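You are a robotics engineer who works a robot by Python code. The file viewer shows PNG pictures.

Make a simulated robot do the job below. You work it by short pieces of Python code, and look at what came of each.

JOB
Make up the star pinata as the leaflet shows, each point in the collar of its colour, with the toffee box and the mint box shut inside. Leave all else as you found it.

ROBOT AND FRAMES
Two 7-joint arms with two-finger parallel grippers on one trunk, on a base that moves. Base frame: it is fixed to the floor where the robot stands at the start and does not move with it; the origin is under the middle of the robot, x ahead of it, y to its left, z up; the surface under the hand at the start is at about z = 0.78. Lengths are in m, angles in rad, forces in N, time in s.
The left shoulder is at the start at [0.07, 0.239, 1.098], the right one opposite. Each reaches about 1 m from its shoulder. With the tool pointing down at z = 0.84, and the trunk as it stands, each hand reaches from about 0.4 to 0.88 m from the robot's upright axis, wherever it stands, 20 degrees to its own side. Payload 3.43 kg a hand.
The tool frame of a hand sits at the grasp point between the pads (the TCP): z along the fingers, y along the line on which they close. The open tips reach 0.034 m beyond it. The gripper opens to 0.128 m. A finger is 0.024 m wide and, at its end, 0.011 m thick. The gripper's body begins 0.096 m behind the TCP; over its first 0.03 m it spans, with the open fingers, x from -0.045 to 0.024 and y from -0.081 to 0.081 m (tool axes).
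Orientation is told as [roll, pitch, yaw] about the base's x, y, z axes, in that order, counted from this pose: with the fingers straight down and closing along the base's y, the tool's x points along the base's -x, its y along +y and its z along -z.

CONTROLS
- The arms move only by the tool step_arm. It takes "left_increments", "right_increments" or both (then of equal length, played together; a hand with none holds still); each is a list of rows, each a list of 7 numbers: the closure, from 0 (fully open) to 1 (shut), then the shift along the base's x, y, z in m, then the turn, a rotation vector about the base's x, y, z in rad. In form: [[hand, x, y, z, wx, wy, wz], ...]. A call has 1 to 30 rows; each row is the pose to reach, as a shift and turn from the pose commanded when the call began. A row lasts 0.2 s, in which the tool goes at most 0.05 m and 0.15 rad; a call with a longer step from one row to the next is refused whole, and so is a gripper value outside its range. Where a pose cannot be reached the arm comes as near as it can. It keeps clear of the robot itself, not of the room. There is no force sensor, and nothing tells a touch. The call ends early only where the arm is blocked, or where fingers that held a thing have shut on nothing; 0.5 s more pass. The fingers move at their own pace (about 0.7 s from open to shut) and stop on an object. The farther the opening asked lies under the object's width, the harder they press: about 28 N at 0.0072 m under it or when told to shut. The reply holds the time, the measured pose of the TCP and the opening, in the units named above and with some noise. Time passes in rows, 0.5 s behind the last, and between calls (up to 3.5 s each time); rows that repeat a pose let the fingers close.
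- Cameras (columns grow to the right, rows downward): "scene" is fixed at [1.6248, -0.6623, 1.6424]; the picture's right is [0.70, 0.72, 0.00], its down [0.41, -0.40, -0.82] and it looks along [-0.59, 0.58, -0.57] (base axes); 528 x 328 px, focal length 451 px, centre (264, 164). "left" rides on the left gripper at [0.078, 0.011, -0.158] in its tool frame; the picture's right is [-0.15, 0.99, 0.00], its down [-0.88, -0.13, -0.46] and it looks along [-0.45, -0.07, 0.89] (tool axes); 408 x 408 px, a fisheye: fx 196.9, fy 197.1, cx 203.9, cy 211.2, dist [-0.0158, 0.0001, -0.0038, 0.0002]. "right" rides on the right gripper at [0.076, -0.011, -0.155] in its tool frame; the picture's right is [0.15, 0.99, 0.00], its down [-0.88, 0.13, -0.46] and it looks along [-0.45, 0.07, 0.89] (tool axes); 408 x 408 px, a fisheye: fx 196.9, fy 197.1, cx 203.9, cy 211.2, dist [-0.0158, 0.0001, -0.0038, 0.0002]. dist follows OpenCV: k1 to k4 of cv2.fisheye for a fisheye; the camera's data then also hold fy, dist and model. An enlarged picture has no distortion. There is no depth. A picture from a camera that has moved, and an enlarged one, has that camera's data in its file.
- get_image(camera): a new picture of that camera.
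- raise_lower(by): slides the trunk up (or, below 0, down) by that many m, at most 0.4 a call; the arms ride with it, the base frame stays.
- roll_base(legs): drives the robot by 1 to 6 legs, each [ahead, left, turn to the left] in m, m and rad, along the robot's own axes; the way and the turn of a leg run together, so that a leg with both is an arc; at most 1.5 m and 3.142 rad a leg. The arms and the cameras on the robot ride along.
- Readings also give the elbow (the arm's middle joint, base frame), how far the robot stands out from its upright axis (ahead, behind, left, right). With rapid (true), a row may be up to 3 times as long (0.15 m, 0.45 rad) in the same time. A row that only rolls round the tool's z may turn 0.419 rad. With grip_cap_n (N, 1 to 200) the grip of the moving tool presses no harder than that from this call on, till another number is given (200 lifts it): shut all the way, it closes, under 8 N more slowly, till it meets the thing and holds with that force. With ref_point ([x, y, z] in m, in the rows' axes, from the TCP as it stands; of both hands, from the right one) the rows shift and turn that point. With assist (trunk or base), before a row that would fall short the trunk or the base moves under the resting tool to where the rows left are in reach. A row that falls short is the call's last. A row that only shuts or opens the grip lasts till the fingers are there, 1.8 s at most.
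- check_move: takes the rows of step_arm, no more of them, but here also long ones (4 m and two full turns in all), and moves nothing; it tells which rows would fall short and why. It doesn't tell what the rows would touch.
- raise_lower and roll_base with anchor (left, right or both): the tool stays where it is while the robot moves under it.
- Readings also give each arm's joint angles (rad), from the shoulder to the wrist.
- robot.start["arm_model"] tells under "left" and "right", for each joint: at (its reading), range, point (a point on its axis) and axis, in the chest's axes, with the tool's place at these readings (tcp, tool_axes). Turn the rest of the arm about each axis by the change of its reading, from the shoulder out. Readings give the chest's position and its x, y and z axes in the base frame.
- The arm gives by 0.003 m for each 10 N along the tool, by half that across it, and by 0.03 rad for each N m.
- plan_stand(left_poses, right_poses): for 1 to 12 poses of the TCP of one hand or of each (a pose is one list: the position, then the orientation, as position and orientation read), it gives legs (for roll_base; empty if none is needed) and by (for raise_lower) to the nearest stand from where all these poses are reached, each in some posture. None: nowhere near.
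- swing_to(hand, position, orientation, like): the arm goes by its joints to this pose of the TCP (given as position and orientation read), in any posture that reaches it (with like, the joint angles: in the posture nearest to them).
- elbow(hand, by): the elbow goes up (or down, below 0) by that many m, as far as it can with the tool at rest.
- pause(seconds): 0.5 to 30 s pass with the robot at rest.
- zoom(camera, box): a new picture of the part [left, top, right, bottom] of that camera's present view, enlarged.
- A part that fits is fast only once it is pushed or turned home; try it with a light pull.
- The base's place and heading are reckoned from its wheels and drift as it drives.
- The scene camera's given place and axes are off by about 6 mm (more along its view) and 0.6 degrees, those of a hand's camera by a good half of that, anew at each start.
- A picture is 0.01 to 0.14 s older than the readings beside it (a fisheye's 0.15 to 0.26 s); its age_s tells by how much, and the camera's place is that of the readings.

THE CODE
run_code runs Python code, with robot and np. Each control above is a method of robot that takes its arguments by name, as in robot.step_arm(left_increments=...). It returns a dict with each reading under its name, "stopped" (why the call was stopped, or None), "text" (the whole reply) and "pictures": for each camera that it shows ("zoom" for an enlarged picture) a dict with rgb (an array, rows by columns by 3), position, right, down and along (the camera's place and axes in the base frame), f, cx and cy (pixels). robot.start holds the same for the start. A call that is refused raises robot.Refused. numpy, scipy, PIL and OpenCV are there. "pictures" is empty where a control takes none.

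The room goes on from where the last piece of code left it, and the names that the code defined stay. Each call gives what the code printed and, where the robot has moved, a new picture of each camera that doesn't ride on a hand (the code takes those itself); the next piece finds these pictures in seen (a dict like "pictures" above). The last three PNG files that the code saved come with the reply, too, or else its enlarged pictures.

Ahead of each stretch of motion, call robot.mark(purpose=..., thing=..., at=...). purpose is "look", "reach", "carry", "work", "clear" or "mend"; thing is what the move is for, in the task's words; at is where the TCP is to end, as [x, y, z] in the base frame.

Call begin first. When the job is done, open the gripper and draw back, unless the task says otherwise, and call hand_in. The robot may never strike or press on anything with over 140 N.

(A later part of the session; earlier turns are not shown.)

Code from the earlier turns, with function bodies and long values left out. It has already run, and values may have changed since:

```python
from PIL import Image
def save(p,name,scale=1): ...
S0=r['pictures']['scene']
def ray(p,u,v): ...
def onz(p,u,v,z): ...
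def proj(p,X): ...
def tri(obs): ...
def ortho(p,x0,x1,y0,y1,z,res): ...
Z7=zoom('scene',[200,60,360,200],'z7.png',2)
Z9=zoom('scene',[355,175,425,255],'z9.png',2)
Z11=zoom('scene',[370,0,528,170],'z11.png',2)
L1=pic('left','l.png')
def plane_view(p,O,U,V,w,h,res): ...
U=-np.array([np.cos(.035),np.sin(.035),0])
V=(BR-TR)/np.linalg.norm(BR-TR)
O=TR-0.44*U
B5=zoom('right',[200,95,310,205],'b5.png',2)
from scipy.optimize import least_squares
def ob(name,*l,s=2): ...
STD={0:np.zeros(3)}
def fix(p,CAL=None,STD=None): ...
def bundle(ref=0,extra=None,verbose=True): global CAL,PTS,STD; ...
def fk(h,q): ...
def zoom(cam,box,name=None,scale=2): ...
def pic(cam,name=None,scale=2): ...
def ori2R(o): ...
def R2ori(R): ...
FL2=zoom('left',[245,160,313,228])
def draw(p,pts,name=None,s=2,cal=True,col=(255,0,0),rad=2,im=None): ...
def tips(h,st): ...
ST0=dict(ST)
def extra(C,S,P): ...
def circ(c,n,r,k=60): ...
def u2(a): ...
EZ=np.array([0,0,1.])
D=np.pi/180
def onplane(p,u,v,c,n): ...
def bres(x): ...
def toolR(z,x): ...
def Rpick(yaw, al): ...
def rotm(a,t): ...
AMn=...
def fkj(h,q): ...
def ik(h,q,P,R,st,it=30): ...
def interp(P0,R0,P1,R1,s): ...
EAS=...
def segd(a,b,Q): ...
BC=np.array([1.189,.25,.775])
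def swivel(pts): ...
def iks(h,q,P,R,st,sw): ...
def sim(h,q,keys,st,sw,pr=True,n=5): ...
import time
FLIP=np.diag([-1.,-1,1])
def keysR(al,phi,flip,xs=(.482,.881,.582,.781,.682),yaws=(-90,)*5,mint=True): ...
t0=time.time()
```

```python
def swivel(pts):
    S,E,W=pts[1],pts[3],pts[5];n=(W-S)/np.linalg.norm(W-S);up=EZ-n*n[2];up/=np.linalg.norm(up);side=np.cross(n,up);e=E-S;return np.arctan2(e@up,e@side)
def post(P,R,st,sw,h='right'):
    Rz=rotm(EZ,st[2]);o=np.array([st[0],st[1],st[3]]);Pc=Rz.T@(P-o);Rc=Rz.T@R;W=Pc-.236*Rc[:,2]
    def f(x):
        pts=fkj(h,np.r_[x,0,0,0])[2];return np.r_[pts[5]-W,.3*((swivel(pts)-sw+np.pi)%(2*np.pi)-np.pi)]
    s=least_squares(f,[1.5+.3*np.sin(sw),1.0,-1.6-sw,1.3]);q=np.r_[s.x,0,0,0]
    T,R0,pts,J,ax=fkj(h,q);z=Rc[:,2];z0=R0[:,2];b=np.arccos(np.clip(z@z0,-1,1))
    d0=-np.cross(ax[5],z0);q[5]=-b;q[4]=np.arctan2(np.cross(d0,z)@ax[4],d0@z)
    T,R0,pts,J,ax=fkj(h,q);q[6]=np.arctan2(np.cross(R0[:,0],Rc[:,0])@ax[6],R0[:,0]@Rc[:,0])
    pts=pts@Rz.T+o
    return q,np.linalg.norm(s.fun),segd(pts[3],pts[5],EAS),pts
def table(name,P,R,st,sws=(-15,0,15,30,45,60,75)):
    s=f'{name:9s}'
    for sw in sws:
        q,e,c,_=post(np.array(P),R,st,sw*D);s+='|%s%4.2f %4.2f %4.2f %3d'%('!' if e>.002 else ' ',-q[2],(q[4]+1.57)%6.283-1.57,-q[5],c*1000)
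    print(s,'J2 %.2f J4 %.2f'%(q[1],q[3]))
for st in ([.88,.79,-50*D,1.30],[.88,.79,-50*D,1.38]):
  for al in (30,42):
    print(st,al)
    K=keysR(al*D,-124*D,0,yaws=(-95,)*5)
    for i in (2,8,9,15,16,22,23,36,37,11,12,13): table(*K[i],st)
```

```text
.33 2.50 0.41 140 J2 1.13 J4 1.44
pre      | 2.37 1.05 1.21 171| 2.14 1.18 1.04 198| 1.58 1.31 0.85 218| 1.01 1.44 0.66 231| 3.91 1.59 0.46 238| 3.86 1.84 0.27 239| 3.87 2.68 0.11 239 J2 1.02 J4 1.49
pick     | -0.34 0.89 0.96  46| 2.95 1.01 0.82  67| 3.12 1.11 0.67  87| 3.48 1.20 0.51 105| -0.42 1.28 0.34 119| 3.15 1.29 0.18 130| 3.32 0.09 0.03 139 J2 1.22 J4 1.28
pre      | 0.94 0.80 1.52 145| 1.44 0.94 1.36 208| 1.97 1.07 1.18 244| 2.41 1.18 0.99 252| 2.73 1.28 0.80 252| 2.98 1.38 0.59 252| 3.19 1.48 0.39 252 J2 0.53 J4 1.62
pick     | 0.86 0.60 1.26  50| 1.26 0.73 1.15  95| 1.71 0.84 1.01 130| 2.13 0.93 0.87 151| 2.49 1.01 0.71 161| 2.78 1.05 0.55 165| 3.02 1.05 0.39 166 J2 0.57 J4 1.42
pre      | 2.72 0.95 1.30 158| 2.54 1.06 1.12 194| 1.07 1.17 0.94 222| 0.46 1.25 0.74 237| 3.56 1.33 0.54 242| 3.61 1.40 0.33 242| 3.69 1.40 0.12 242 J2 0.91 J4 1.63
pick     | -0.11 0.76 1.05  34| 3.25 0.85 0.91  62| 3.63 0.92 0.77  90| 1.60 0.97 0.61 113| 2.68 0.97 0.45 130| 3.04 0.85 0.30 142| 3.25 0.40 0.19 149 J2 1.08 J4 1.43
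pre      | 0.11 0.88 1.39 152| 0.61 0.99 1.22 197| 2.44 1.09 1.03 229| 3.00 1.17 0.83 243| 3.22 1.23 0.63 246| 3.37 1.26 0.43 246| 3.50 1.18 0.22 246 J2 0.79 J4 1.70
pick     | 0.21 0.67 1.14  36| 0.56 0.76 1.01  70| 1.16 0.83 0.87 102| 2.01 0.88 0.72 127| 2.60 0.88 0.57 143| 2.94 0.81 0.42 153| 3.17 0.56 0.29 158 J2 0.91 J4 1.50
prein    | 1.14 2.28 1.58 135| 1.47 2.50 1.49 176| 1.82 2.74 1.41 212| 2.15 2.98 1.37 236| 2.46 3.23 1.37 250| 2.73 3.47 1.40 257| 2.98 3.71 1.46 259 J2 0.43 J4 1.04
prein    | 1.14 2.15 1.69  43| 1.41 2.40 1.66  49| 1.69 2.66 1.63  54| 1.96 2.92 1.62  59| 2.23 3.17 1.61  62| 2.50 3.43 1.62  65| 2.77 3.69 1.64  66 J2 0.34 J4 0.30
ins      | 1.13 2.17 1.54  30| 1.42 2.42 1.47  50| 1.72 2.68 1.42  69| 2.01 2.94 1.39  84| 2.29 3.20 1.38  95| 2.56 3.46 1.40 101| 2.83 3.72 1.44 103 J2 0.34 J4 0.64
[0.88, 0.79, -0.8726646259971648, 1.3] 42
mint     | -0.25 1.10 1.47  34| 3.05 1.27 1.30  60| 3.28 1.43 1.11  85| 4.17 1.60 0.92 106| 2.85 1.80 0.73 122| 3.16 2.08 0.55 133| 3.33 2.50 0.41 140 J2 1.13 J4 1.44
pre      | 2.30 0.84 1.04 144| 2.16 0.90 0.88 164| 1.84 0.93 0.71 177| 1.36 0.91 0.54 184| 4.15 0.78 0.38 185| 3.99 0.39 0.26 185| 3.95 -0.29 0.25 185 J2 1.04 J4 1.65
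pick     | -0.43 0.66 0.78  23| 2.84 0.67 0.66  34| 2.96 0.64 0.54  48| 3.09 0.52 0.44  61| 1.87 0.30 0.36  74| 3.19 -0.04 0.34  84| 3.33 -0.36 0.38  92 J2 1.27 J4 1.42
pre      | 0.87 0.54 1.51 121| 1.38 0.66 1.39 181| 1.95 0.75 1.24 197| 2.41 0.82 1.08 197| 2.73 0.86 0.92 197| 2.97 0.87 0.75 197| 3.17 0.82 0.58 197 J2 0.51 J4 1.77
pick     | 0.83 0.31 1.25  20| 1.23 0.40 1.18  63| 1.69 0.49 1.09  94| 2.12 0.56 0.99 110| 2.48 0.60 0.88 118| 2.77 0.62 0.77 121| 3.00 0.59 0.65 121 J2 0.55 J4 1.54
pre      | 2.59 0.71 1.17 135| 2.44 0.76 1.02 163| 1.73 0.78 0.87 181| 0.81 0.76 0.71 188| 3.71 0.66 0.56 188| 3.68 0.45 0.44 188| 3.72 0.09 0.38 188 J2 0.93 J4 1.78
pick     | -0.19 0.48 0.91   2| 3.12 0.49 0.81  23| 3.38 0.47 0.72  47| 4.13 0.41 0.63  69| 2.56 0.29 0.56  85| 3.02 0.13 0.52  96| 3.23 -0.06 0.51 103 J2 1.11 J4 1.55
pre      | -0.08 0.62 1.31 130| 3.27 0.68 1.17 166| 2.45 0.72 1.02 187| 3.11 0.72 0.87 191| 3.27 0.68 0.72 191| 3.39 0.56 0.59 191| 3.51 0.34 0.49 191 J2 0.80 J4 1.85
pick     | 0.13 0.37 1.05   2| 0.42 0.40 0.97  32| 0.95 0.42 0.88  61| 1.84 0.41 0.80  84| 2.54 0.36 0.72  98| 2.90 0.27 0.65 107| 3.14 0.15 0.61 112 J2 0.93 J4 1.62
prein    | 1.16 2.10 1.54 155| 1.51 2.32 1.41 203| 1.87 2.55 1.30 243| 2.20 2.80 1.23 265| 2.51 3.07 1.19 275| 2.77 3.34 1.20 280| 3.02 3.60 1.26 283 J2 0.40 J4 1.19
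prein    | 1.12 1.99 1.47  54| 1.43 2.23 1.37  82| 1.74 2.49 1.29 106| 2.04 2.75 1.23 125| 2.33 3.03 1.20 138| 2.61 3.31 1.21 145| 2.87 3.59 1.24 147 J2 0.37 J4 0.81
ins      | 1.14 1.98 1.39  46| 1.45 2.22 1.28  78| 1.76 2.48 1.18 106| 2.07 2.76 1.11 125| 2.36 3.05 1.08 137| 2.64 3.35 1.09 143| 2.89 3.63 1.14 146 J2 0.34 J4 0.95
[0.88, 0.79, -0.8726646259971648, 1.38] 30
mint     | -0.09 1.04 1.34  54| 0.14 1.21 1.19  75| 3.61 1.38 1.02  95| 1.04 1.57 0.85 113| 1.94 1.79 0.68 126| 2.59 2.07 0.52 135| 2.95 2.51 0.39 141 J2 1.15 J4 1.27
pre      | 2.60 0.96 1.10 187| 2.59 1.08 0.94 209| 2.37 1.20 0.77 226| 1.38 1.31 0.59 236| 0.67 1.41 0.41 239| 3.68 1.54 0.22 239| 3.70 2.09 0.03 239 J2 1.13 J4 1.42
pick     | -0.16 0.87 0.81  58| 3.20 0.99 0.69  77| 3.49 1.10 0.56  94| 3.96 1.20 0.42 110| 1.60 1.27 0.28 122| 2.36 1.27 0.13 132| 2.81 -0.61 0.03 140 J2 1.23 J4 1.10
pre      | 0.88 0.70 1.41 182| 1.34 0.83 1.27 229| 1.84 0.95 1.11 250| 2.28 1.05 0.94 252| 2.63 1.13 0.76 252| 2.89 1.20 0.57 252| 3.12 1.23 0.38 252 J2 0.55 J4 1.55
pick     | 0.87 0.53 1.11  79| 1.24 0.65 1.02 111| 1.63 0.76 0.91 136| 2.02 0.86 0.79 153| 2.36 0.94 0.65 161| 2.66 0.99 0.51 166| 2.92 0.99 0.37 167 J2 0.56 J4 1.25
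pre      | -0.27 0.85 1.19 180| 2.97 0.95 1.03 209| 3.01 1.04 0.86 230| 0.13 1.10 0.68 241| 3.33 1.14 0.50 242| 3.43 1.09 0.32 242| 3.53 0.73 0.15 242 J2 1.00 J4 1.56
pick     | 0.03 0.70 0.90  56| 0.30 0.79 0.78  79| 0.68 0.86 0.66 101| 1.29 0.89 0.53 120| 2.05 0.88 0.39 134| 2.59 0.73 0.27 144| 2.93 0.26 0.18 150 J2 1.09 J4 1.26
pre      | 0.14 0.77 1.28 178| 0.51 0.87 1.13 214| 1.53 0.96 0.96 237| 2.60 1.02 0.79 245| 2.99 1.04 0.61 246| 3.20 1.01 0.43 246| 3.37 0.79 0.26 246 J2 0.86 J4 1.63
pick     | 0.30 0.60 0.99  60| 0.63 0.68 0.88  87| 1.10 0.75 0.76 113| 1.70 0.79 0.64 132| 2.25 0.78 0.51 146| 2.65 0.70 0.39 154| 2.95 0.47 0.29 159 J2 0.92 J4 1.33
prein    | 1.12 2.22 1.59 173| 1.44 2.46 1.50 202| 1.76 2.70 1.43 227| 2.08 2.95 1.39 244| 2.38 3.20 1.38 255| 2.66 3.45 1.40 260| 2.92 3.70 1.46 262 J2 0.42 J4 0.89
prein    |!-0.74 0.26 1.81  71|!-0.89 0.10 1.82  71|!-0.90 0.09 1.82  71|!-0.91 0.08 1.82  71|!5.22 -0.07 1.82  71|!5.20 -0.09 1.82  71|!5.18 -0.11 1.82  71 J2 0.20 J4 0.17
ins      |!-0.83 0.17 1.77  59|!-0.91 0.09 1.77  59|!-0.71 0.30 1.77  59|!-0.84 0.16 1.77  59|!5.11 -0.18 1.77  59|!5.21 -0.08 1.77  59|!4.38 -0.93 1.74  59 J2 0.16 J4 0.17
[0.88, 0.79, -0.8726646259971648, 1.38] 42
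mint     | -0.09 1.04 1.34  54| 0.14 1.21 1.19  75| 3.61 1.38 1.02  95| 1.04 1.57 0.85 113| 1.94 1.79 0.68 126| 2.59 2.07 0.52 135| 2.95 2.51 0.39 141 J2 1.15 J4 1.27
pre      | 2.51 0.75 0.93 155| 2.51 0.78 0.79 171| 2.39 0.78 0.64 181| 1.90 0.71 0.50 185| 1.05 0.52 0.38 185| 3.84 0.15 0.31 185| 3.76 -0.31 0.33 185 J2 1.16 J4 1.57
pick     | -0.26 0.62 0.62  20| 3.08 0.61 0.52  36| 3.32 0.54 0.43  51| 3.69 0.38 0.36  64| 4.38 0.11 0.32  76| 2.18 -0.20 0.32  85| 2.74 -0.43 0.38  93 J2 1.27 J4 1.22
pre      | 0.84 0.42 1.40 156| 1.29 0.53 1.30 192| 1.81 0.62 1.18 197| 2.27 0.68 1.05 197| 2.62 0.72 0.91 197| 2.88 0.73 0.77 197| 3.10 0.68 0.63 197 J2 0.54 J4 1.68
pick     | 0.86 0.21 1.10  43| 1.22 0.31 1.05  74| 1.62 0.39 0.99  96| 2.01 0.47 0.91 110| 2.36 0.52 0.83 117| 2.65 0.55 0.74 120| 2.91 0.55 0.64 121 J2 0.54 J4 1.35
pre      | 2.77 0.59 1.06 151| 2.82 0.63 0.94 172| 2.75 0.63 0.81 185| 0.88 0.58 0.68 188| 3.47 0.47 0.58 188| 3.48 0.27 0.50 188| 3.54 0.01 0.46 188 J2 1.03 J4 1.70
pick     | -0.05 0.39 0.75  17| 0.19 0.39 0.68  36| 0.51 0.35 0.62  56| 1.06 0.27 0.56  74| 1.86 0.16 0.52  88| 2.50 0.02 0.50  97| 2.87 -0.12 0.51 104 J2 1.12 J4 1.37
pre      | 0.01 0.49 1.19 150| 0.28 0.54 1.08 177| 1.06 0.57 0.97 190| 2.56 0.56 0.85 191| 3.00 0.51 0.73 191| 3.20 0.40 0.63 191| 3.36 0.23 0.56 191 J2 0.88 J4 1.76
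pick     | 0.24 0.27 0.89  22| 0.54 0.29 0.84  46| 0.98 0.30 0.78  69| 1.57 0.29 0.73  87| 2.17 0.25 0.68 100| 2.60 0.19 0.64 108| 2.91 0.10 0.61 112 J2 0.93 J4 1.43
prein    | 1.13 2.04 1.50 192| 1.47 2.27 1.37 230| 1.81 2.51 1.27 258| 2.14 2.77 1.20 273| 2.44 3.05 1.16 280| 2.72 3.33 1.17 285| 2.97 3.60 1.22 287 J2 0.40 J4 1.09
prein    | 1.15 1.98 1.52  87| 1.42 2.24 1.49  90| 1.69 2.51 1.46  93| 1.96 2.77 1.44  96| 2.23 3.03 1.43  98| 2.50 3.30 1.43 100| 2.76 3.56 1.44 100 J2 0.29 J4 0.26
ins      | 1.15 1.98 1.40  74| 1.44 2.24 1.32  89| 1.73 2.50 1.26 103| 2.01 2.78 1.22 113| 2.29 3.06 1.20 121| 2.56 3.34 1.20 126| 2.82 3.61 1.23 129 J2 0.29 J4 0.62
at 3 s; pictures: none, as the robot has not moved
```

```python
def post(P,R,st,sw,h='right'):
    Rz=rotm(EZ,st[2]);o=np.array([st[0],st[1],st[3]]);Pc=Rz.T@(P-o);Rc=Rz.T@R;W=Pc-.236*Rc[:,2]
    def f(x):
        pts=fkj(h,np.r_[x,0,0,0])[2];return np.r_[pts[5]-W,.3*((swivel(pts)-sw+np.pi)%(2*np.pi)-np.pi)]
    s=least_squares(f,[1.4+.3*np.sin(sw),.8,-1.6-.5*sw,1.2],bounds=AMn[h]['rg'][:4].T);q=np.r_[s.x,0,0,0]
    T,R0,pts,J,ax=fkj(h,q);z=Rc[:,2];z0=R0[:,2];b=np.arccos(np.clip(z@z0,-1,1))
    d0=-np.cross(ax[5],z0);q[5]=-b;q[4]=np.arctan2(np.cross(d0,z)@ax[4],d0@z)
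    T,R0,pts,J,ax=fkj(h,q);q[6]=np.arctan2(np.cross(R0[:,0],Rc[:,0])@ax[6],R0[:,0]@Rc[:,0])
    pts=pts@Rz.T+o
    return q,np.linalg.norm(s.fun),min(segd(pts[3],pts[5],EAS),segd(pts[1],pts[3],EAS)),pts
def table(name,P,R,st,sws=(0,20,40)):
    s=f'{name:7s}'
    for sw in sws:
        q,e,c,_=post(np.array(P),R,st,sw*D);s+='|%s%3.1f %4.1f %3.1f %4.1f %3d'%('!' if e>.002 else ' ',-q[2],(q[4]+1.57)%6.283-1.57,-q[5],q[6],c*1000)
    print(s,'J2 %.2f J4 %.2f'%(q[1],q[3]))
cn=np.array([.012,0,.034])
for st in ([.93,.79,-68*D,1.30],[.88,.79,-75*D,1.30]):
  for al in (35*D,42*D):
    print(st,al/D)
    table('mint',[.559,.045,.818],Rpick(-105*D,0),st)
    for x in (.482,.582,.682,.881):
        R=Rpick(-90*D,al);table('c%.2f'%x,np.array([x,-.09,.81])-R@cn,R,st)
    for phi in (-124,100,130):
        Ri=Rpick(phi*D,al-90*D);table('i%d'%phi,BC+.11*u2(phi*D)+.05*EZ-Ri@cn,Ri,st)
```

```text
[0.93, 0.79, -1.1868238913561442, 1.3] 35.0
mint   | 1.0  1.3 1.3  0.7  60| 1.7  1.6 1.1  0.7  87| 2.3  1.9 0.8  0.7 109 J2 1.07 J4 1.22
c0.48  | 0.9  1.1 0.7  0.4  51| 1.5  1.3 0.5  0.5  71| 2.2  1.5 0.3  0.6  87 J2 1.15 J4 1.10
c0.58  | 1.0  0.9 0.8  0.7  46| 1.7  1.0 0.6  1.0  73| 2.3  1.0 0.4  1.2  96 J2 1.05 J4 1.26
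c0.68  | 1.2  0.7 0.9  1.0  52| 1.8  0.8 0.7  1.2  84| 2.3  0.8 0.5  1.5 107 J2 0.90 J4 1.34
c0.88  | 1.5  0.7 1.0  1.3  70| 1.9  0.8 0.8  1.5 104| 2.3  0.9 0.7  1.7 124 J2 0.55 J4 1.27
i-124  |!-0.9 -0.2 1.8  0.9  43|!-0.9 -0.2 1.8  0.9  43|!2.6  3.3 1.7  0.9  43 J2 0.05 J4 0.17
i100   | 2.2  0.3 2.0 -0.8 125| 2.4  0.6 1.9 -0.5 192|!2.5  0.7 1.7 -0.3 261 J2 -0.40 J4 1.86
i130   | 2.1 -0.2 1.6 -1.3  75| 2.4 -0.1 1.6 -1.0 104|!2.6  0.0 1.6 -0.7 143 J2 0.02 J4 2.15
[0.93, 0.79, -1.1868238913561442, 1.3] 42.0
mint   | 1.0  1.3 1.3  0.7  60| 1.7  1.6 1.1  0.7  87| 2.3  1.9 0.8  0.7 109 J2 1.07 J4 1.22
c0.48  | 0.7  0.9 0.6  0.5  35| 1.4  0.9 0.4  0.8  49| 2.2  0.7 0.2  1.3  63 J2 1.19 J4 1.18
c0.58  | 0.9  0.7 0.7  0.9  22| 1.6  0.6 0.5  1.2  48| 2.3  0.5 0.4  1.7  70 J2 1.08 J4 1.34
c0.68  | 1.2  0.5 0.8  1.1  28| 1.8  0.5 0.7  1.5  59| 2.3  0.5 0.6  1.8  81 J2 0.93 J4 1.41
c0.88  | 1.5  0.5 1.0  1.4  48| 1.9  0.6 0.9  1.7  82| 2.4  0.6 0.7  2.0 100 J2 0.56 J4 1.34
i-124  |!0.6  1.3 1.7  1.0  55|!0.7  1.4 1.7  1.0  55|!2.5  3.2 1.6  0.9  55 J2 0.03 J4 0.17
i100   | 2.1  0.4 1.9 -0.8 118| 2.3  0.6 1.8 -0.5 191|!2.5  0.8 1.6 -0.3 277 J2 -0.40 J4 1.89
i130   | 2.1 -0.0 1.5 -1.3  75| 2.3  0.0 1.5 -1.0 118|!2.6  0.1 1.5 -0.7 161 J2 -0.00 J4 2.18
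[0.88, 0.79, -1.3089969389957472, 1.3] 35.0
mint   | 1.3  1.3 1.3  0.8  61| 1.8  1.6 1.1  0.8  88| 2.3  1.9 0.9  0.8 108 J2 0.82 J4 1.17
c0.48  | 1.2  1.0 0.7  0.5  61| 1.8  1.2 0.5  0.7  77| 2.3  1.3 0.3  0.9  90 J2 0.91 J4 1.10
c0.58  | 1.3  0.8 0.8  0.8  47| 1.8  1.0 0.6  1.0  74| 2.3  1.0 0.4  1.3  95 J2 0.79 J4 1.21
c0.68  | 1.4  0.8 0.9  1.0  54| 1.9  0.9 0.7  1.3  84| 2.3  0.9 0.5  1.5 105 J2 0.64 J4 1.23
c0.88  | 1.6  0.7 1.0  1.2  68| 2.0  0.9 0.8  1.4  95| 2.3  1.1 0.7  1.6 112 J2 0.27 J4 1.04
i-124  |!-0.9 -0.2 1.8  0.9  39|!-0.9 -0.2 1.8  0.9  39|!2.6  3.3 1.6  0.9  39 J2 -0.13 J4 0.17
i100   | 2.1  0.3 1.9 -0.9 162|!2.3  0.6 1.7 -0.6 195|!2.4  0.6 1.6 -0.5 217 J2 -0.40 J4 1.73
i130   | 2.1 -0.1 1.5 -1.3 101| 2.4  0.0 1.5 -1.0 135|!2.6  0.1 1.5 -0.7 180 J2 -0.22 J4 1.99
[0.88, 0.79, -1.3089969389957472, 1.3] 42.0
mint   | 1.3  1.3 1.3  0.8  61| 1.8  1.6 1.1  0.8  88| 2.3  1.9 0.9  0.8 108 J2 0.82 J4 1.17
c0.48  | 1.1  0.8 0.6  0.7  46| 1.7  0.8 0.4  1.0  57| 2.3  0.7 0.3  1.5  67 J2 0.95 J4 1.18
c0.58  | 1.3  0.6 0.7  1.0  24| 1.8  0.6 0.6  1.3  50| 2.3  0.6 0.5  1.7  70 J2 0.82 J4 1.29
c0.68  | 1.4  0.5 0.8  1.2  31| 1.9  0.6 0.7  1.5  60| 2.3  0.6 0.6  1.8  80 J2 0.66 J4 1.32
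c0.88  | 1.6  0.5 1.0  1.4  47| 2.0  0.7 0.8  1.6  74| 2.3  0.8 0.7  1.8  90 J2 0.28 J4 1.13
i-124  |!-0.9 -0.3 1.8  0.9  52|!-0.9 -0.3 1.8  0.9  52|!2.6  3.2 1.6  0.9  52 J2 -0.15 J4 0.17
i100   | 2.1  0.4 1.8 -0.9 157| 2.3  0.7 1.6 -0.7 206|!2.4  0.7 1.5 -0.5 231 J2 -0.40 J4 1.75
i130   | 2.1  0.1 1.4 -1.3 102| 2.3  0.2 1.4 -1.0 146| 2.5  0.2 1.3 -0.7 189 J2 -0.21 J4 2.01
at 3 s; pictures: none, as the robot has not moved
```

```python
cn=np.array([.007,0,.034])
for st in ([.92,.79,-62*D,1.38],[.90,.79,-70*D,1.38],[.90,.79,-66*D,1.34]):
  for al in (33*D,):
    print(st,al/D)
    table('mint',[.559,.045,.818],Rpick(-105*D,0),st)
    for x in (.482,.582,.682,.881):
        R=Rpick(-90*D,al);table('c%.2f'%x,np.array([x,-.09,.812])-R@cn,R,st)
    table('up.48',np.array([.482,-.09,.99])-R@cn,R,st);table('up.58',np.array([.582,-.09,.99])-R@cn,R,st)
    for phi in (120,135):
        Ri=Rpick(phi*D,al-90*D);table('i%d'%phi,BC+.115*u2(phi*D)+.05*EZ-Ri@cn,Ri,st)
    table('drop',BC+[0,0,.05],Rpick(-90*D,0),st)
    _=sim('left',ST0['left_joint angles'],[('a',BC+[0,0,.11],Rpick(-90*D,0))],st,None)
print('base outline',[np.round(onz(fix(B5),u/2,v/2,.2)[:2],3) for u,v in [(140,152),(385,192),(650,5)]])
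print('table left edge',[np.round(onz(fix(p),u,v,.775)[:2],3) for p,u,v in [(L1,553/2,146/2),(FL2,(1277-816)/2,1),(FL2,(1263-816)/2,345/2),(Z7,775/2,405/2),(Z9,555/2,1),(Z9,863/2,147/2)]])
print('counter foot',[np.round(onz(fix(p),u,v,0)[:2],3) for p,u,v in [(L1,692/2,171/2),(L1,694/2,300/2),(L1,679/2,463/2),(Z11,340/2,575/2)]])
print('counter top',tri([(fix(Z11),349/2,384/2),(fix(L1),761/2,170/2)]))
```

```text
[0.92, 0.79, -1.0821041362364843, 1.38] 33.0
mint   | 0.8  1.3 1.2  0.6  75| 1.4  1.5 1.0  0.7  98| 2.0  1.8 0.8  0.7 116 J2 1.14 J4 1.12
c0.48  | 0.6  1.1 0.6  0.3  64| 1.2  1.3 0.4  0.4  82| 1.8  1.5 0.2  0.5  97 J2 1.18 J4 0.96
c0.58  | 0.8  0.8 0.7  0.7  65| 1.4  0.9 0.5  0.9  88| 2.0  0.9 0.3  1.2 108 J2 1.11 J4 1.15
c0.68  | 1.0  0.7 0.8  1.0  72| 1.6  0.8 0.6  1.2  99| 2.2  0.8 0.5  1.5 119 J2 0.98 J4 1.23
c0.88  | 1.4  0.6 0.9  1.3  92| 1.9  0.8 0.8  1.5 119| 2.3  0.9 0.6  1.7 135 J2 0.62 J4 1.17
up.48  | 0.4  1.1 0.9  0.5 206| 1.8  1.3 0.6  0.6 222|!2.6  1.5 0.4  0.6 224 J2 1.32 J4 1.25
up.58  | 0.8  1.0 0.9  0.7 205| 1.9  1.1 0.7  0.9 226|!2.6  1.2 0.5  1.1 228 J2 1.22 J4 1.43
i120   | 2.2 -0.2 1.8 -1.0 114| 2.5  0.0 1.8 -0.6 151|!2.6  0.1 1.7 -0.6 180 J2 -0.04 J4 1.91
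i135   | 2.1 -0.5 1.4 -1.3 105| 2.4 -0.3 1.5 -1.0 120|!2.6 -0.3 1.5 -0.8 133 J2 0.24 J4 1.98
drop   | 1.8  1.2 1.2  1.6 130| 2.1  1.5 1.0  1.7 170| 2.4  1.8 0.8  1.7 207 J2 0.01 J4 1.23
a          err 0.000 clr 0.281 q [ 1.02  0.15 -1.4   1.31  1.03 -1.5   0.64] elb [1.37 0.54 1.16]
[0.9, 0.79, -1.2217304763960306, 1.38] 33.0
mint   | 1.1  1.3 1.2  0.7  76| 1.7  1.6 1.0  0.7  97| 2.2  1.9 0.8  0.7 114 J2 0.90 J4 1.04
c0.48  | 1.0  1.1 0.6  0.4  66| 1.5  1.3 0.4  0.5  83| 2.1  1.5 0.3  0.6  96 J2 0.97 J4 0.90
c0.58  | 1.2  0.9 0.7  0.7  66| 1.7  1.0 0.5  0.9  88| 2.2  1.0 0.4  1.2 105 J2 0.88 J4 1.06
c0.68  | 1.3  0.7 0.8  1.0  73| 1.8  0.8 0.6  1.2  97| 2.2  0.9 0.5  1.5 115 J2 0.73 J4 1.12
c0.88  | 1.5  0.7 0.9  1.2  88| 1.9  0.9 0.7  1.4 110| 2.3  1.0 0.6  1.6 125 J2 0.37 J4 0.97
up.48  | 1.1  1.1 0.9  0.5 207| 1.9  1.3 0.6  0.6 222| 2.5  1.5 0.4  0.7 228 J2 1.10 J4 1.29
up.58  | 1.3  1.0 0.9  0.8 206| 2.0  1.1 0.7  1.0 225| 2.5  1.2 0.5  1.1 231 J2 0.98 J4 1.41
i120   | 2.2 -0.1 1.6 -1.0 139| 2.5  0.1 1.7 -0.7 173|!2.6  0.2 1.6 -0.6 201 J2 -0.20 J4 1.82
i135   | 2.1 -0.4 1.3 -1.3 126| 2.4 -0.3 1.4 -1.0 142|!2.6 -0.2 1.4 -0.8 156 J2 0.06 J4 1.89
drop   | 1.8  1.3 1.2  1.5 146| 2.1  1.6 1.0  1.5 174| 2.4  1.9 0.8  1.5 202 J2 -0.21 J4 0.97
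a          err 0.000 clr 0.281 q [ 0.98  0.36 -1.34  1.45  1.03 -1.51  0.69] elb [1.38 0.53 1.16]
[0.9, 0.79, -1.1519173063162575, 1.34] 33.0
mint   | 1.0  1.3 1.2  0.7  68| 1.6  1.5 1.0  0.8  94| 2.2  1.8 0.8  0.7 114 J2 1.05 J4 1.20
c0.48  | 0.8  1.1 0.7  0.4  64| 1.5  1.2 0.5  0.6  82| 2.1  1.4 0.3  0.7  98 J2 1.13 J4 1.08
c0.58  | 1.0  0.8 0.8  0.8  58| 1.6  0.9 0.6  1.0  85| 2.2  1.0 0.4  1.3 106 J2 1.03 J4 1.22
c0.68  | 1.2  0.7 0.8  1.0  66| 1.8  0.8 0.7  1.3  96| 2.3  0.8 0.5  1.5 117 J2 0.88 J4 1.28
c0.88  | 1.5  0.7 1.0  1.3  84| 1.9  0.8 0.8  1.5 114| 2.3  1.0 0.7  1.7 131 J2 0.51 J4 1.17
up.48  | 1.0  1.2 0.9  0.5 203| 2.1  1.3 0.7  0.6 221|!2.6  1.5 0.5  0.6 223 J2 1.20 J4 1.29
up.58  | 1.2  1.0 1.0  0.8 200| 2.1  1.1 0.8  1.0 223|!2.6  1.3 0.6  1.1 229 J2 1.09 J4 1.45
i120   | 2.2 -0.1 1.8 -1.0 105| 2.5  0.1 1.8 -0.7 146|!2.6  0.3 1.7 -0.5 195 J2 -0.18 J4 1.95
i135   | 2.1 -0.3 1.4 -1.3  91| 2.4 -0.2 1.5 -1.0 115|!2.6 -0.2 1.5 -0.8 140 J2 0.10 J4 2.03
drop   | 1.8  1.3 1.2  1.6 121| 2.1  1.6 1.0  1.6 160| 2.4  1.9 0.8  1.6 197 J2 -0.09 J4 1.17
a          err 0.000 clr 0.281 q [ 1.05  0.29 -1.34  1.45  1.07 -1.57  0.68] elb [1.38 0.53 1.14]
base outline [array([ 0.291, -0.128]), array([0.288, 0.091]), array([0.127, 0.269])]
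table left edge [array([0.358, 0.462]), array([0.598, 0.464]), array([0.697, 0.465]), array([0.804, 0.467]), array([1.054, 0.471]), array([1.187, 0.474])]
counter foot [array([0.219, 1.401]), array([0.757, 1.377]), array([1.546, 1.42 ]), array([0.145, 1.495])]
counter top (array([0.2481, 1.3075, 0.47  ]), [0.00192963871326056, 0.0019296387132609518])
at 3 s; pictures: none, as the robot has not moved
```

```python
robot.mark(purpose='reach',thing='star pinata',at=[0.687,0.693,1.168])
r=robot.roll_base(legs=[[0,0.62,0],[0.2,0.26,0]]);print(r['text']);ST=r
STAND=1;STD[1]=np.zeros(3)
L2=pic('left','l.png'); R2=pic('right','r.png')
def zoomat(cam,X,half,name=None,scale=2):
    p=pic(cam);u,v=proj(fix(p),X);H,W=p['rgb'].shape[:2];hw=half*(528/328 if cam=='scene' else 1)
    return zoom(cam,[max(u-hw,0),max(v-half,0),min(u+hw,W),min(v+half,H)],name,scale)
C1=zoomat('right',[.71,.28,.9],75)
Image.fromarray(plane_view(fix(C1),O,U,V,.45,.31,.0004)).save('leaf.png')
```

```text
t: 8.8
left_position: [0.7624, 1.1166, 1.1531]
left_orientation: [-0.002, 0.003, -0.005]
left_grip_width: 0.1278
left_joint angles: [1.367, 0.724, -1.016, 1.969, 1.587, -2.014, 1.204]
left_elbow: [0.615, 1.3905, 1.2493]
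right_position: [0.6984, 0.6996, 1.1683]
right_orientation: [-0.002, 0.004, -0.008]
right_grip_width: 0.1279
right_joint angles: [1.724, 0.757, -1.443, 2.147, 1.792, -1.703, 1.412]
right_elbow: [0.6054, 0.3756, 1.3563]
trunk travel left (down, up): [-0.78, 0.16]
robot x, y, heading: [0.2132, 0.8887, -0.008]
stands out: [0.603, 0.299, 0.586, 0.582]
chest position: [0.2162, 0.8903, 1.2994]
chest axes: [[1.0, -0.0058, -0.0047], [0.0058, 1.0, -0.0008], [0.0047, 0.0007, 1.0]]
at 9 s; pictures: scene, l.png, r.png, leaf.png
```

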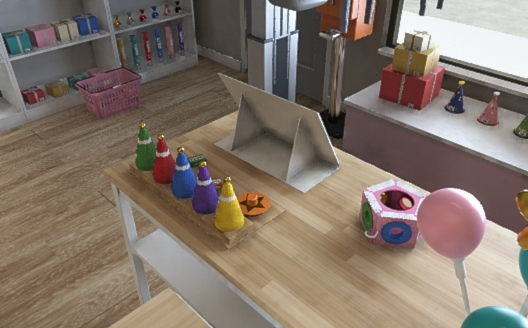

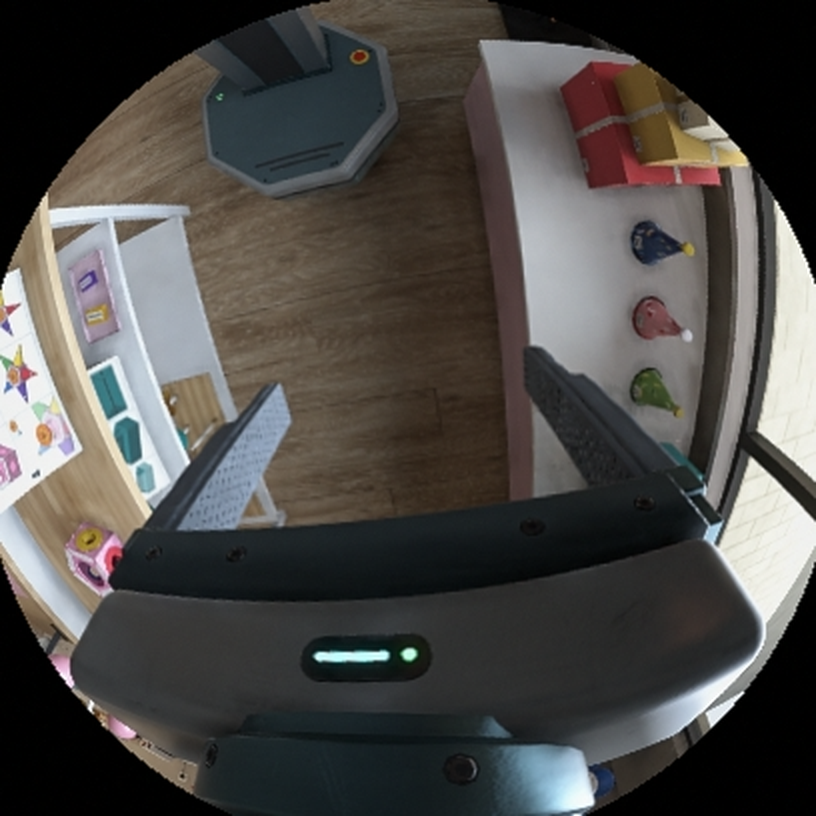

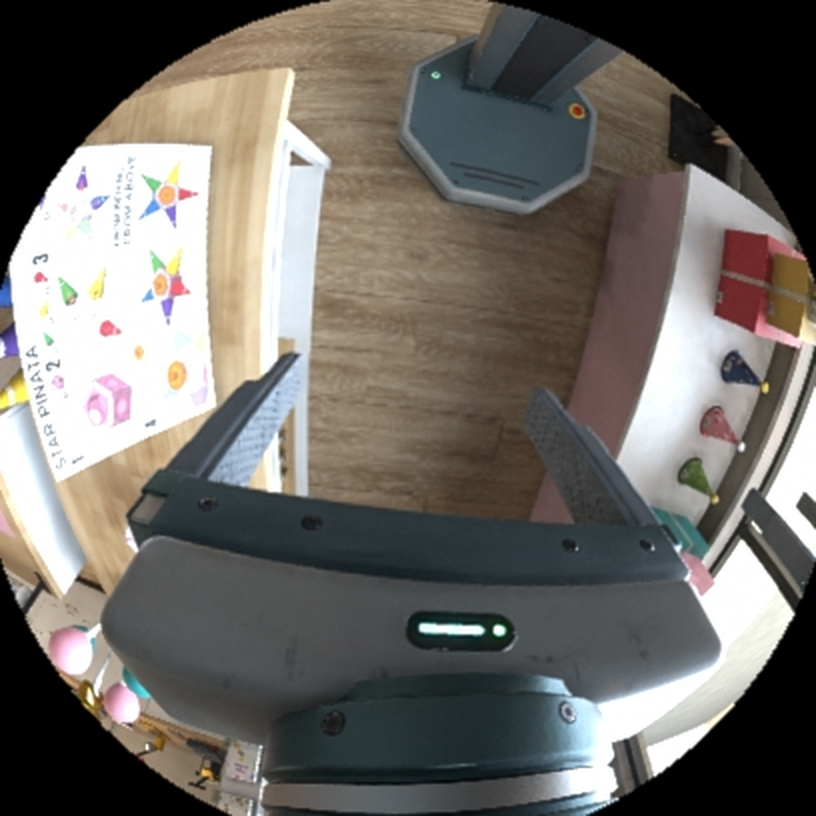

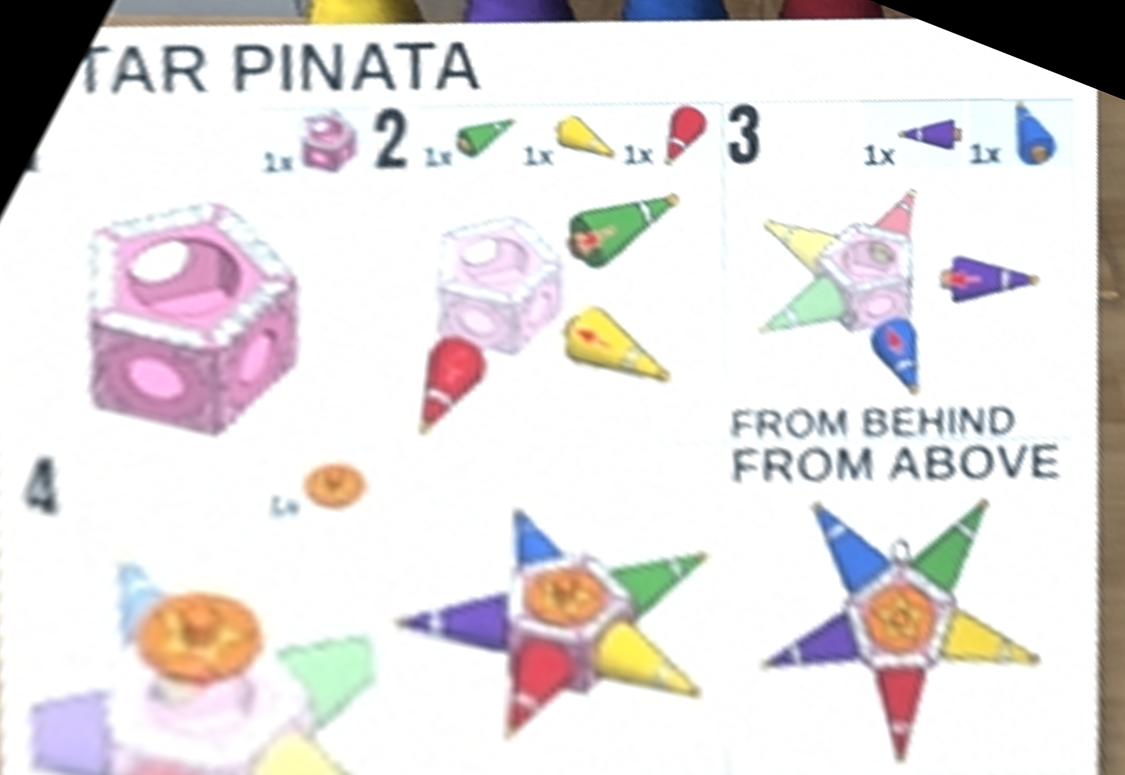

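```python
C2=zoom('right',[80,20,170,100],'c2.png')
C3=zoom('right',[0,230,110,380],'c3.png')
print('corner',onz(fix(R2),290/2,68/2,.775),'easel',onz(fix(R2),211/2,146/2,.777),onz(fix(R2),215/2,406/2,.777),onz(fix(R2),56/2,482/2,1.042))
print('balloon',tri([(fix(S0),452,223),(fix(R2),71/2,650/2)]))
print('counter edge',[onz(fix(L2),u/2,v/2,.47) for u,v in [(481,42),(527,300),(533,490)]])
print('leg foot',onz(fix(R2),331/2,163/2,0),onz(fix(L2),189/2,210/2,0),onz(fix(L2),285/2,520/2,0))
```

```text
corner [0.3635 0.475  0.775 ] easel [0.4898 0.3706 0.777 ] [0.9147 0.3926 0.777 ] [0.9231 0.2427 1.042 ]
balloon (array([1.4213, 0.0103, 1.0969]), [0.0074969583334462495, 0.007496958333446567])
counter edge [array([0.2301, 1.3626, 0.47  ]), array([0.8512, 1.3708, 0.47  ]), array([1.3656, 1.3745, 0.47  ])]
leg foot [0.3867 0.3913 0.    ] [0.3894 0.3981 0.    ] [1.7401 0.4069 0.    ]
at 9 s; pictures: c2.png, c3.png
```

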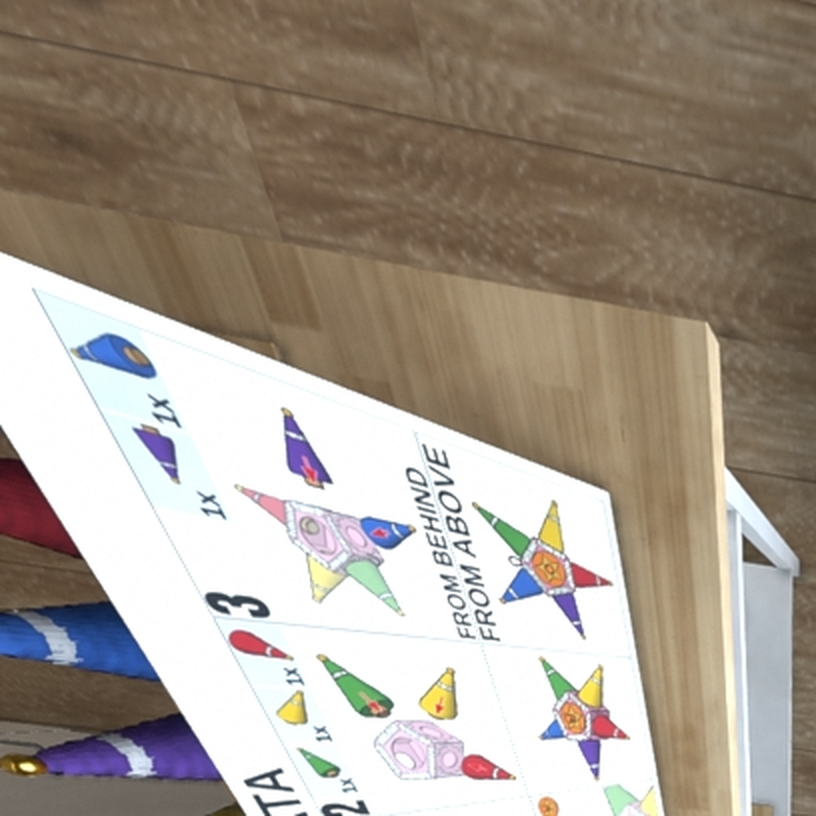

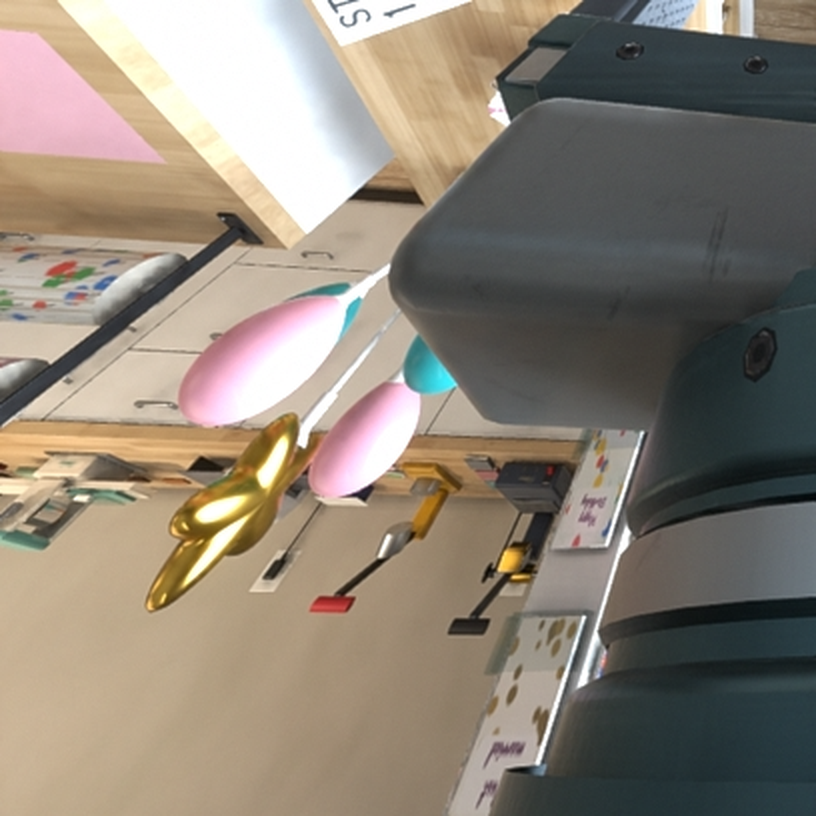

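```python
def leg_to(cur,tgt):
    d=rotm(EZ,-cur[2])@np.array([tgt[0]-cur[0],tgt[1]-cur[1],0]);th=tgt[2]-cur[2]
    v=rotm(EZ,-th/2)@d/np.sinc(th/2/np.pi);return [float(v[0]),float(v[1]),float(th)]
cur=np.array(ST['robot x, y, heading']);tgt=np.array([.91,.80,-67*D]);mid=(cur+tgt)/2
robot.mark(purpose='reach',thing='star pinata',at=[1.335,0.385,1.153])
r=robot.roll_base(legs=[leg_to(cur,mid)]);cur=np.array(r['robot x, y, heading']);print(cur,mid,r['stopped'])
if np.linalg.norm(cur[:2]-mid[:2])<.04 and not r['stopped']:
    r=robot.roll_base(legs=[leg_to(cur,tgt)])
print(r['text']);ST=r
STAND=2;STD[2]=np.zeros(3)
L3=pic('left','l.png'); R3=pic('right','r.png')
```

```text
[ 0.5687  0.8473 -0.565 ] [ 0.5616  0.8444 -0.5887] None
t: 14.7
left_position: [1.3548, 0.3902, 1.1544]
left_orientation: [0.0, 0.003, -1.147]
left_grip_width: 0.1278
left_joint angles: [1.367, 0.724, -1.016, 1.969, 1.587, -2.014, 1.204]
left_elbow: [1.5426, 0.6326, 1.2485]
right_position: [0.9488, 0.2748, 1.168]
right_orientation: [0.0, 0.003, -1.147]
right_grip_width: 0.1279
right_joint angles: [1.724, 0.757, -1.443, 2.147, 1.792, -1.703, 1.412]
right_elbow: [0.6152, 0.2215, 1.3563]
trunk travel left (down, up): [-0.78, 0.16]
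robot x, y, heading: [0.9183, 0.7939, -1.146]
stands out: [0.603, 0.299, 0.586, 0.583]
chest position: [0.919, 0.79, 1.2995]
chest axes: [[0.4118, -0.9112, -0.0048], [0.9113, 0.4119, -0.0003], [0.0023, -0.0042, 1.0]]
at 15 s; pictures: scene, l.png, r.png
```

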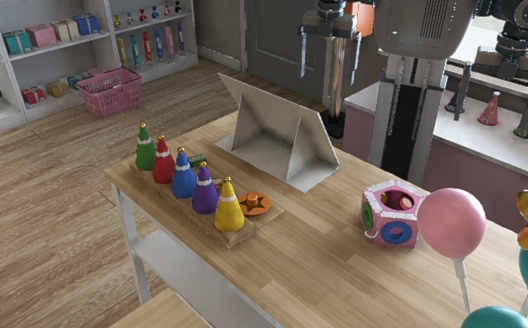

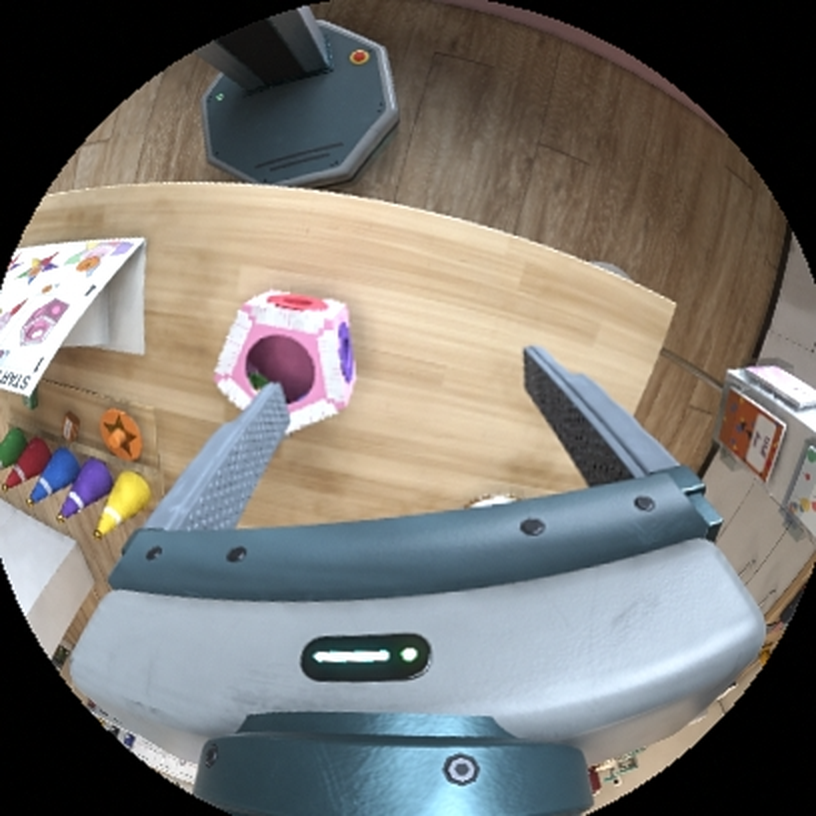

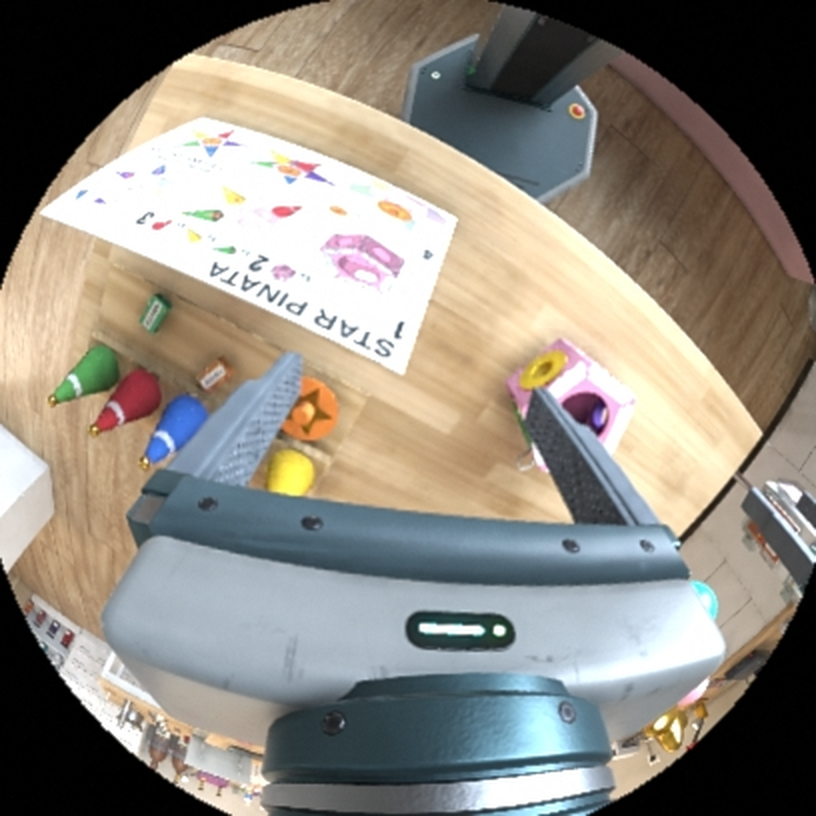

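```python
ST2=dict(ST)
E1=zoom('right',[20,140,120,240],'e1.png')
E2=zoom('right',[135,165,215,245],'e2.png')
E3=zoom('right',[245,160,325,240],'e3.png')
```

```text
at 15 s; pictures: e1.png, e2.png, e3.png
```

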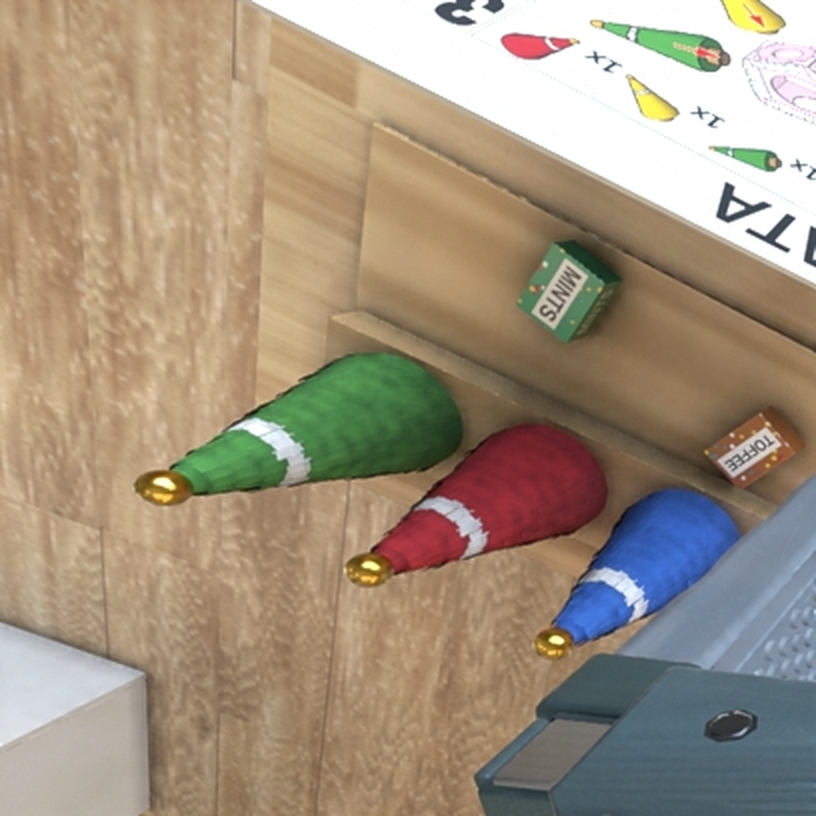

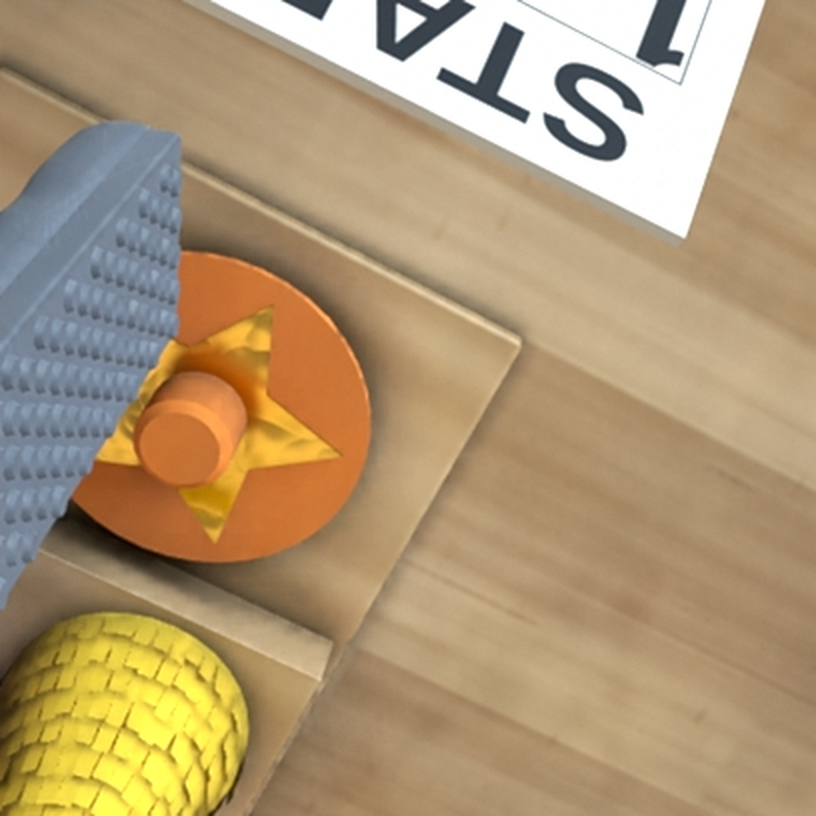

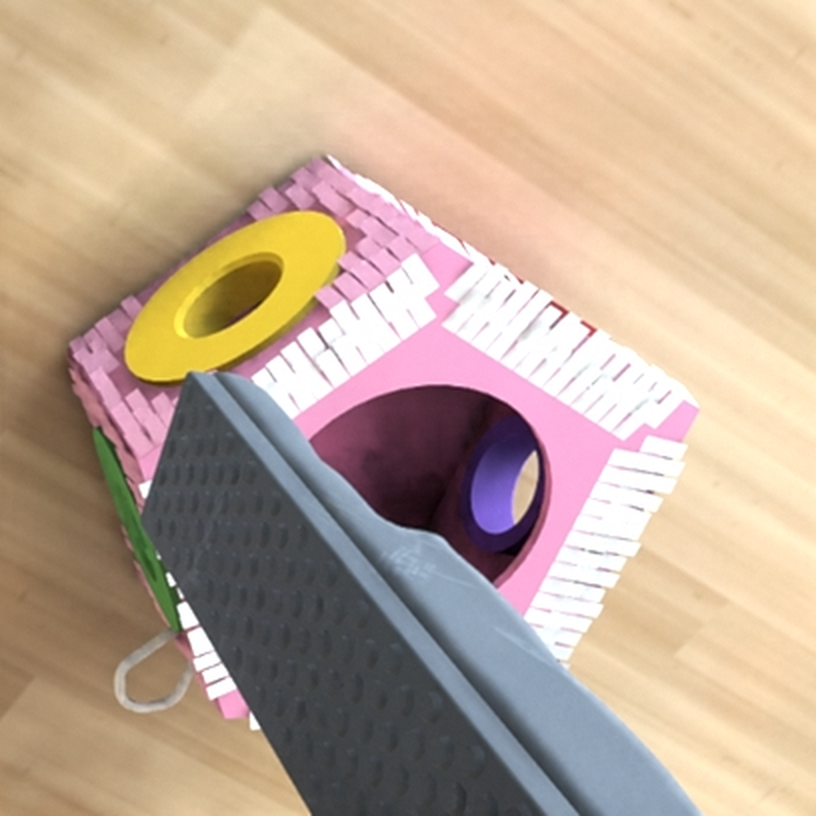

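```python
E4=zoom('left',[0,190,85,275],'e4.png')
E5=zoom('left',[103,140,183,220],'e5.png')
E6=zoom('scene',[280,28,380,88],'e6.png')
```

```text
at 15 s; pictures: e4.png, e5.png, e6.png
```

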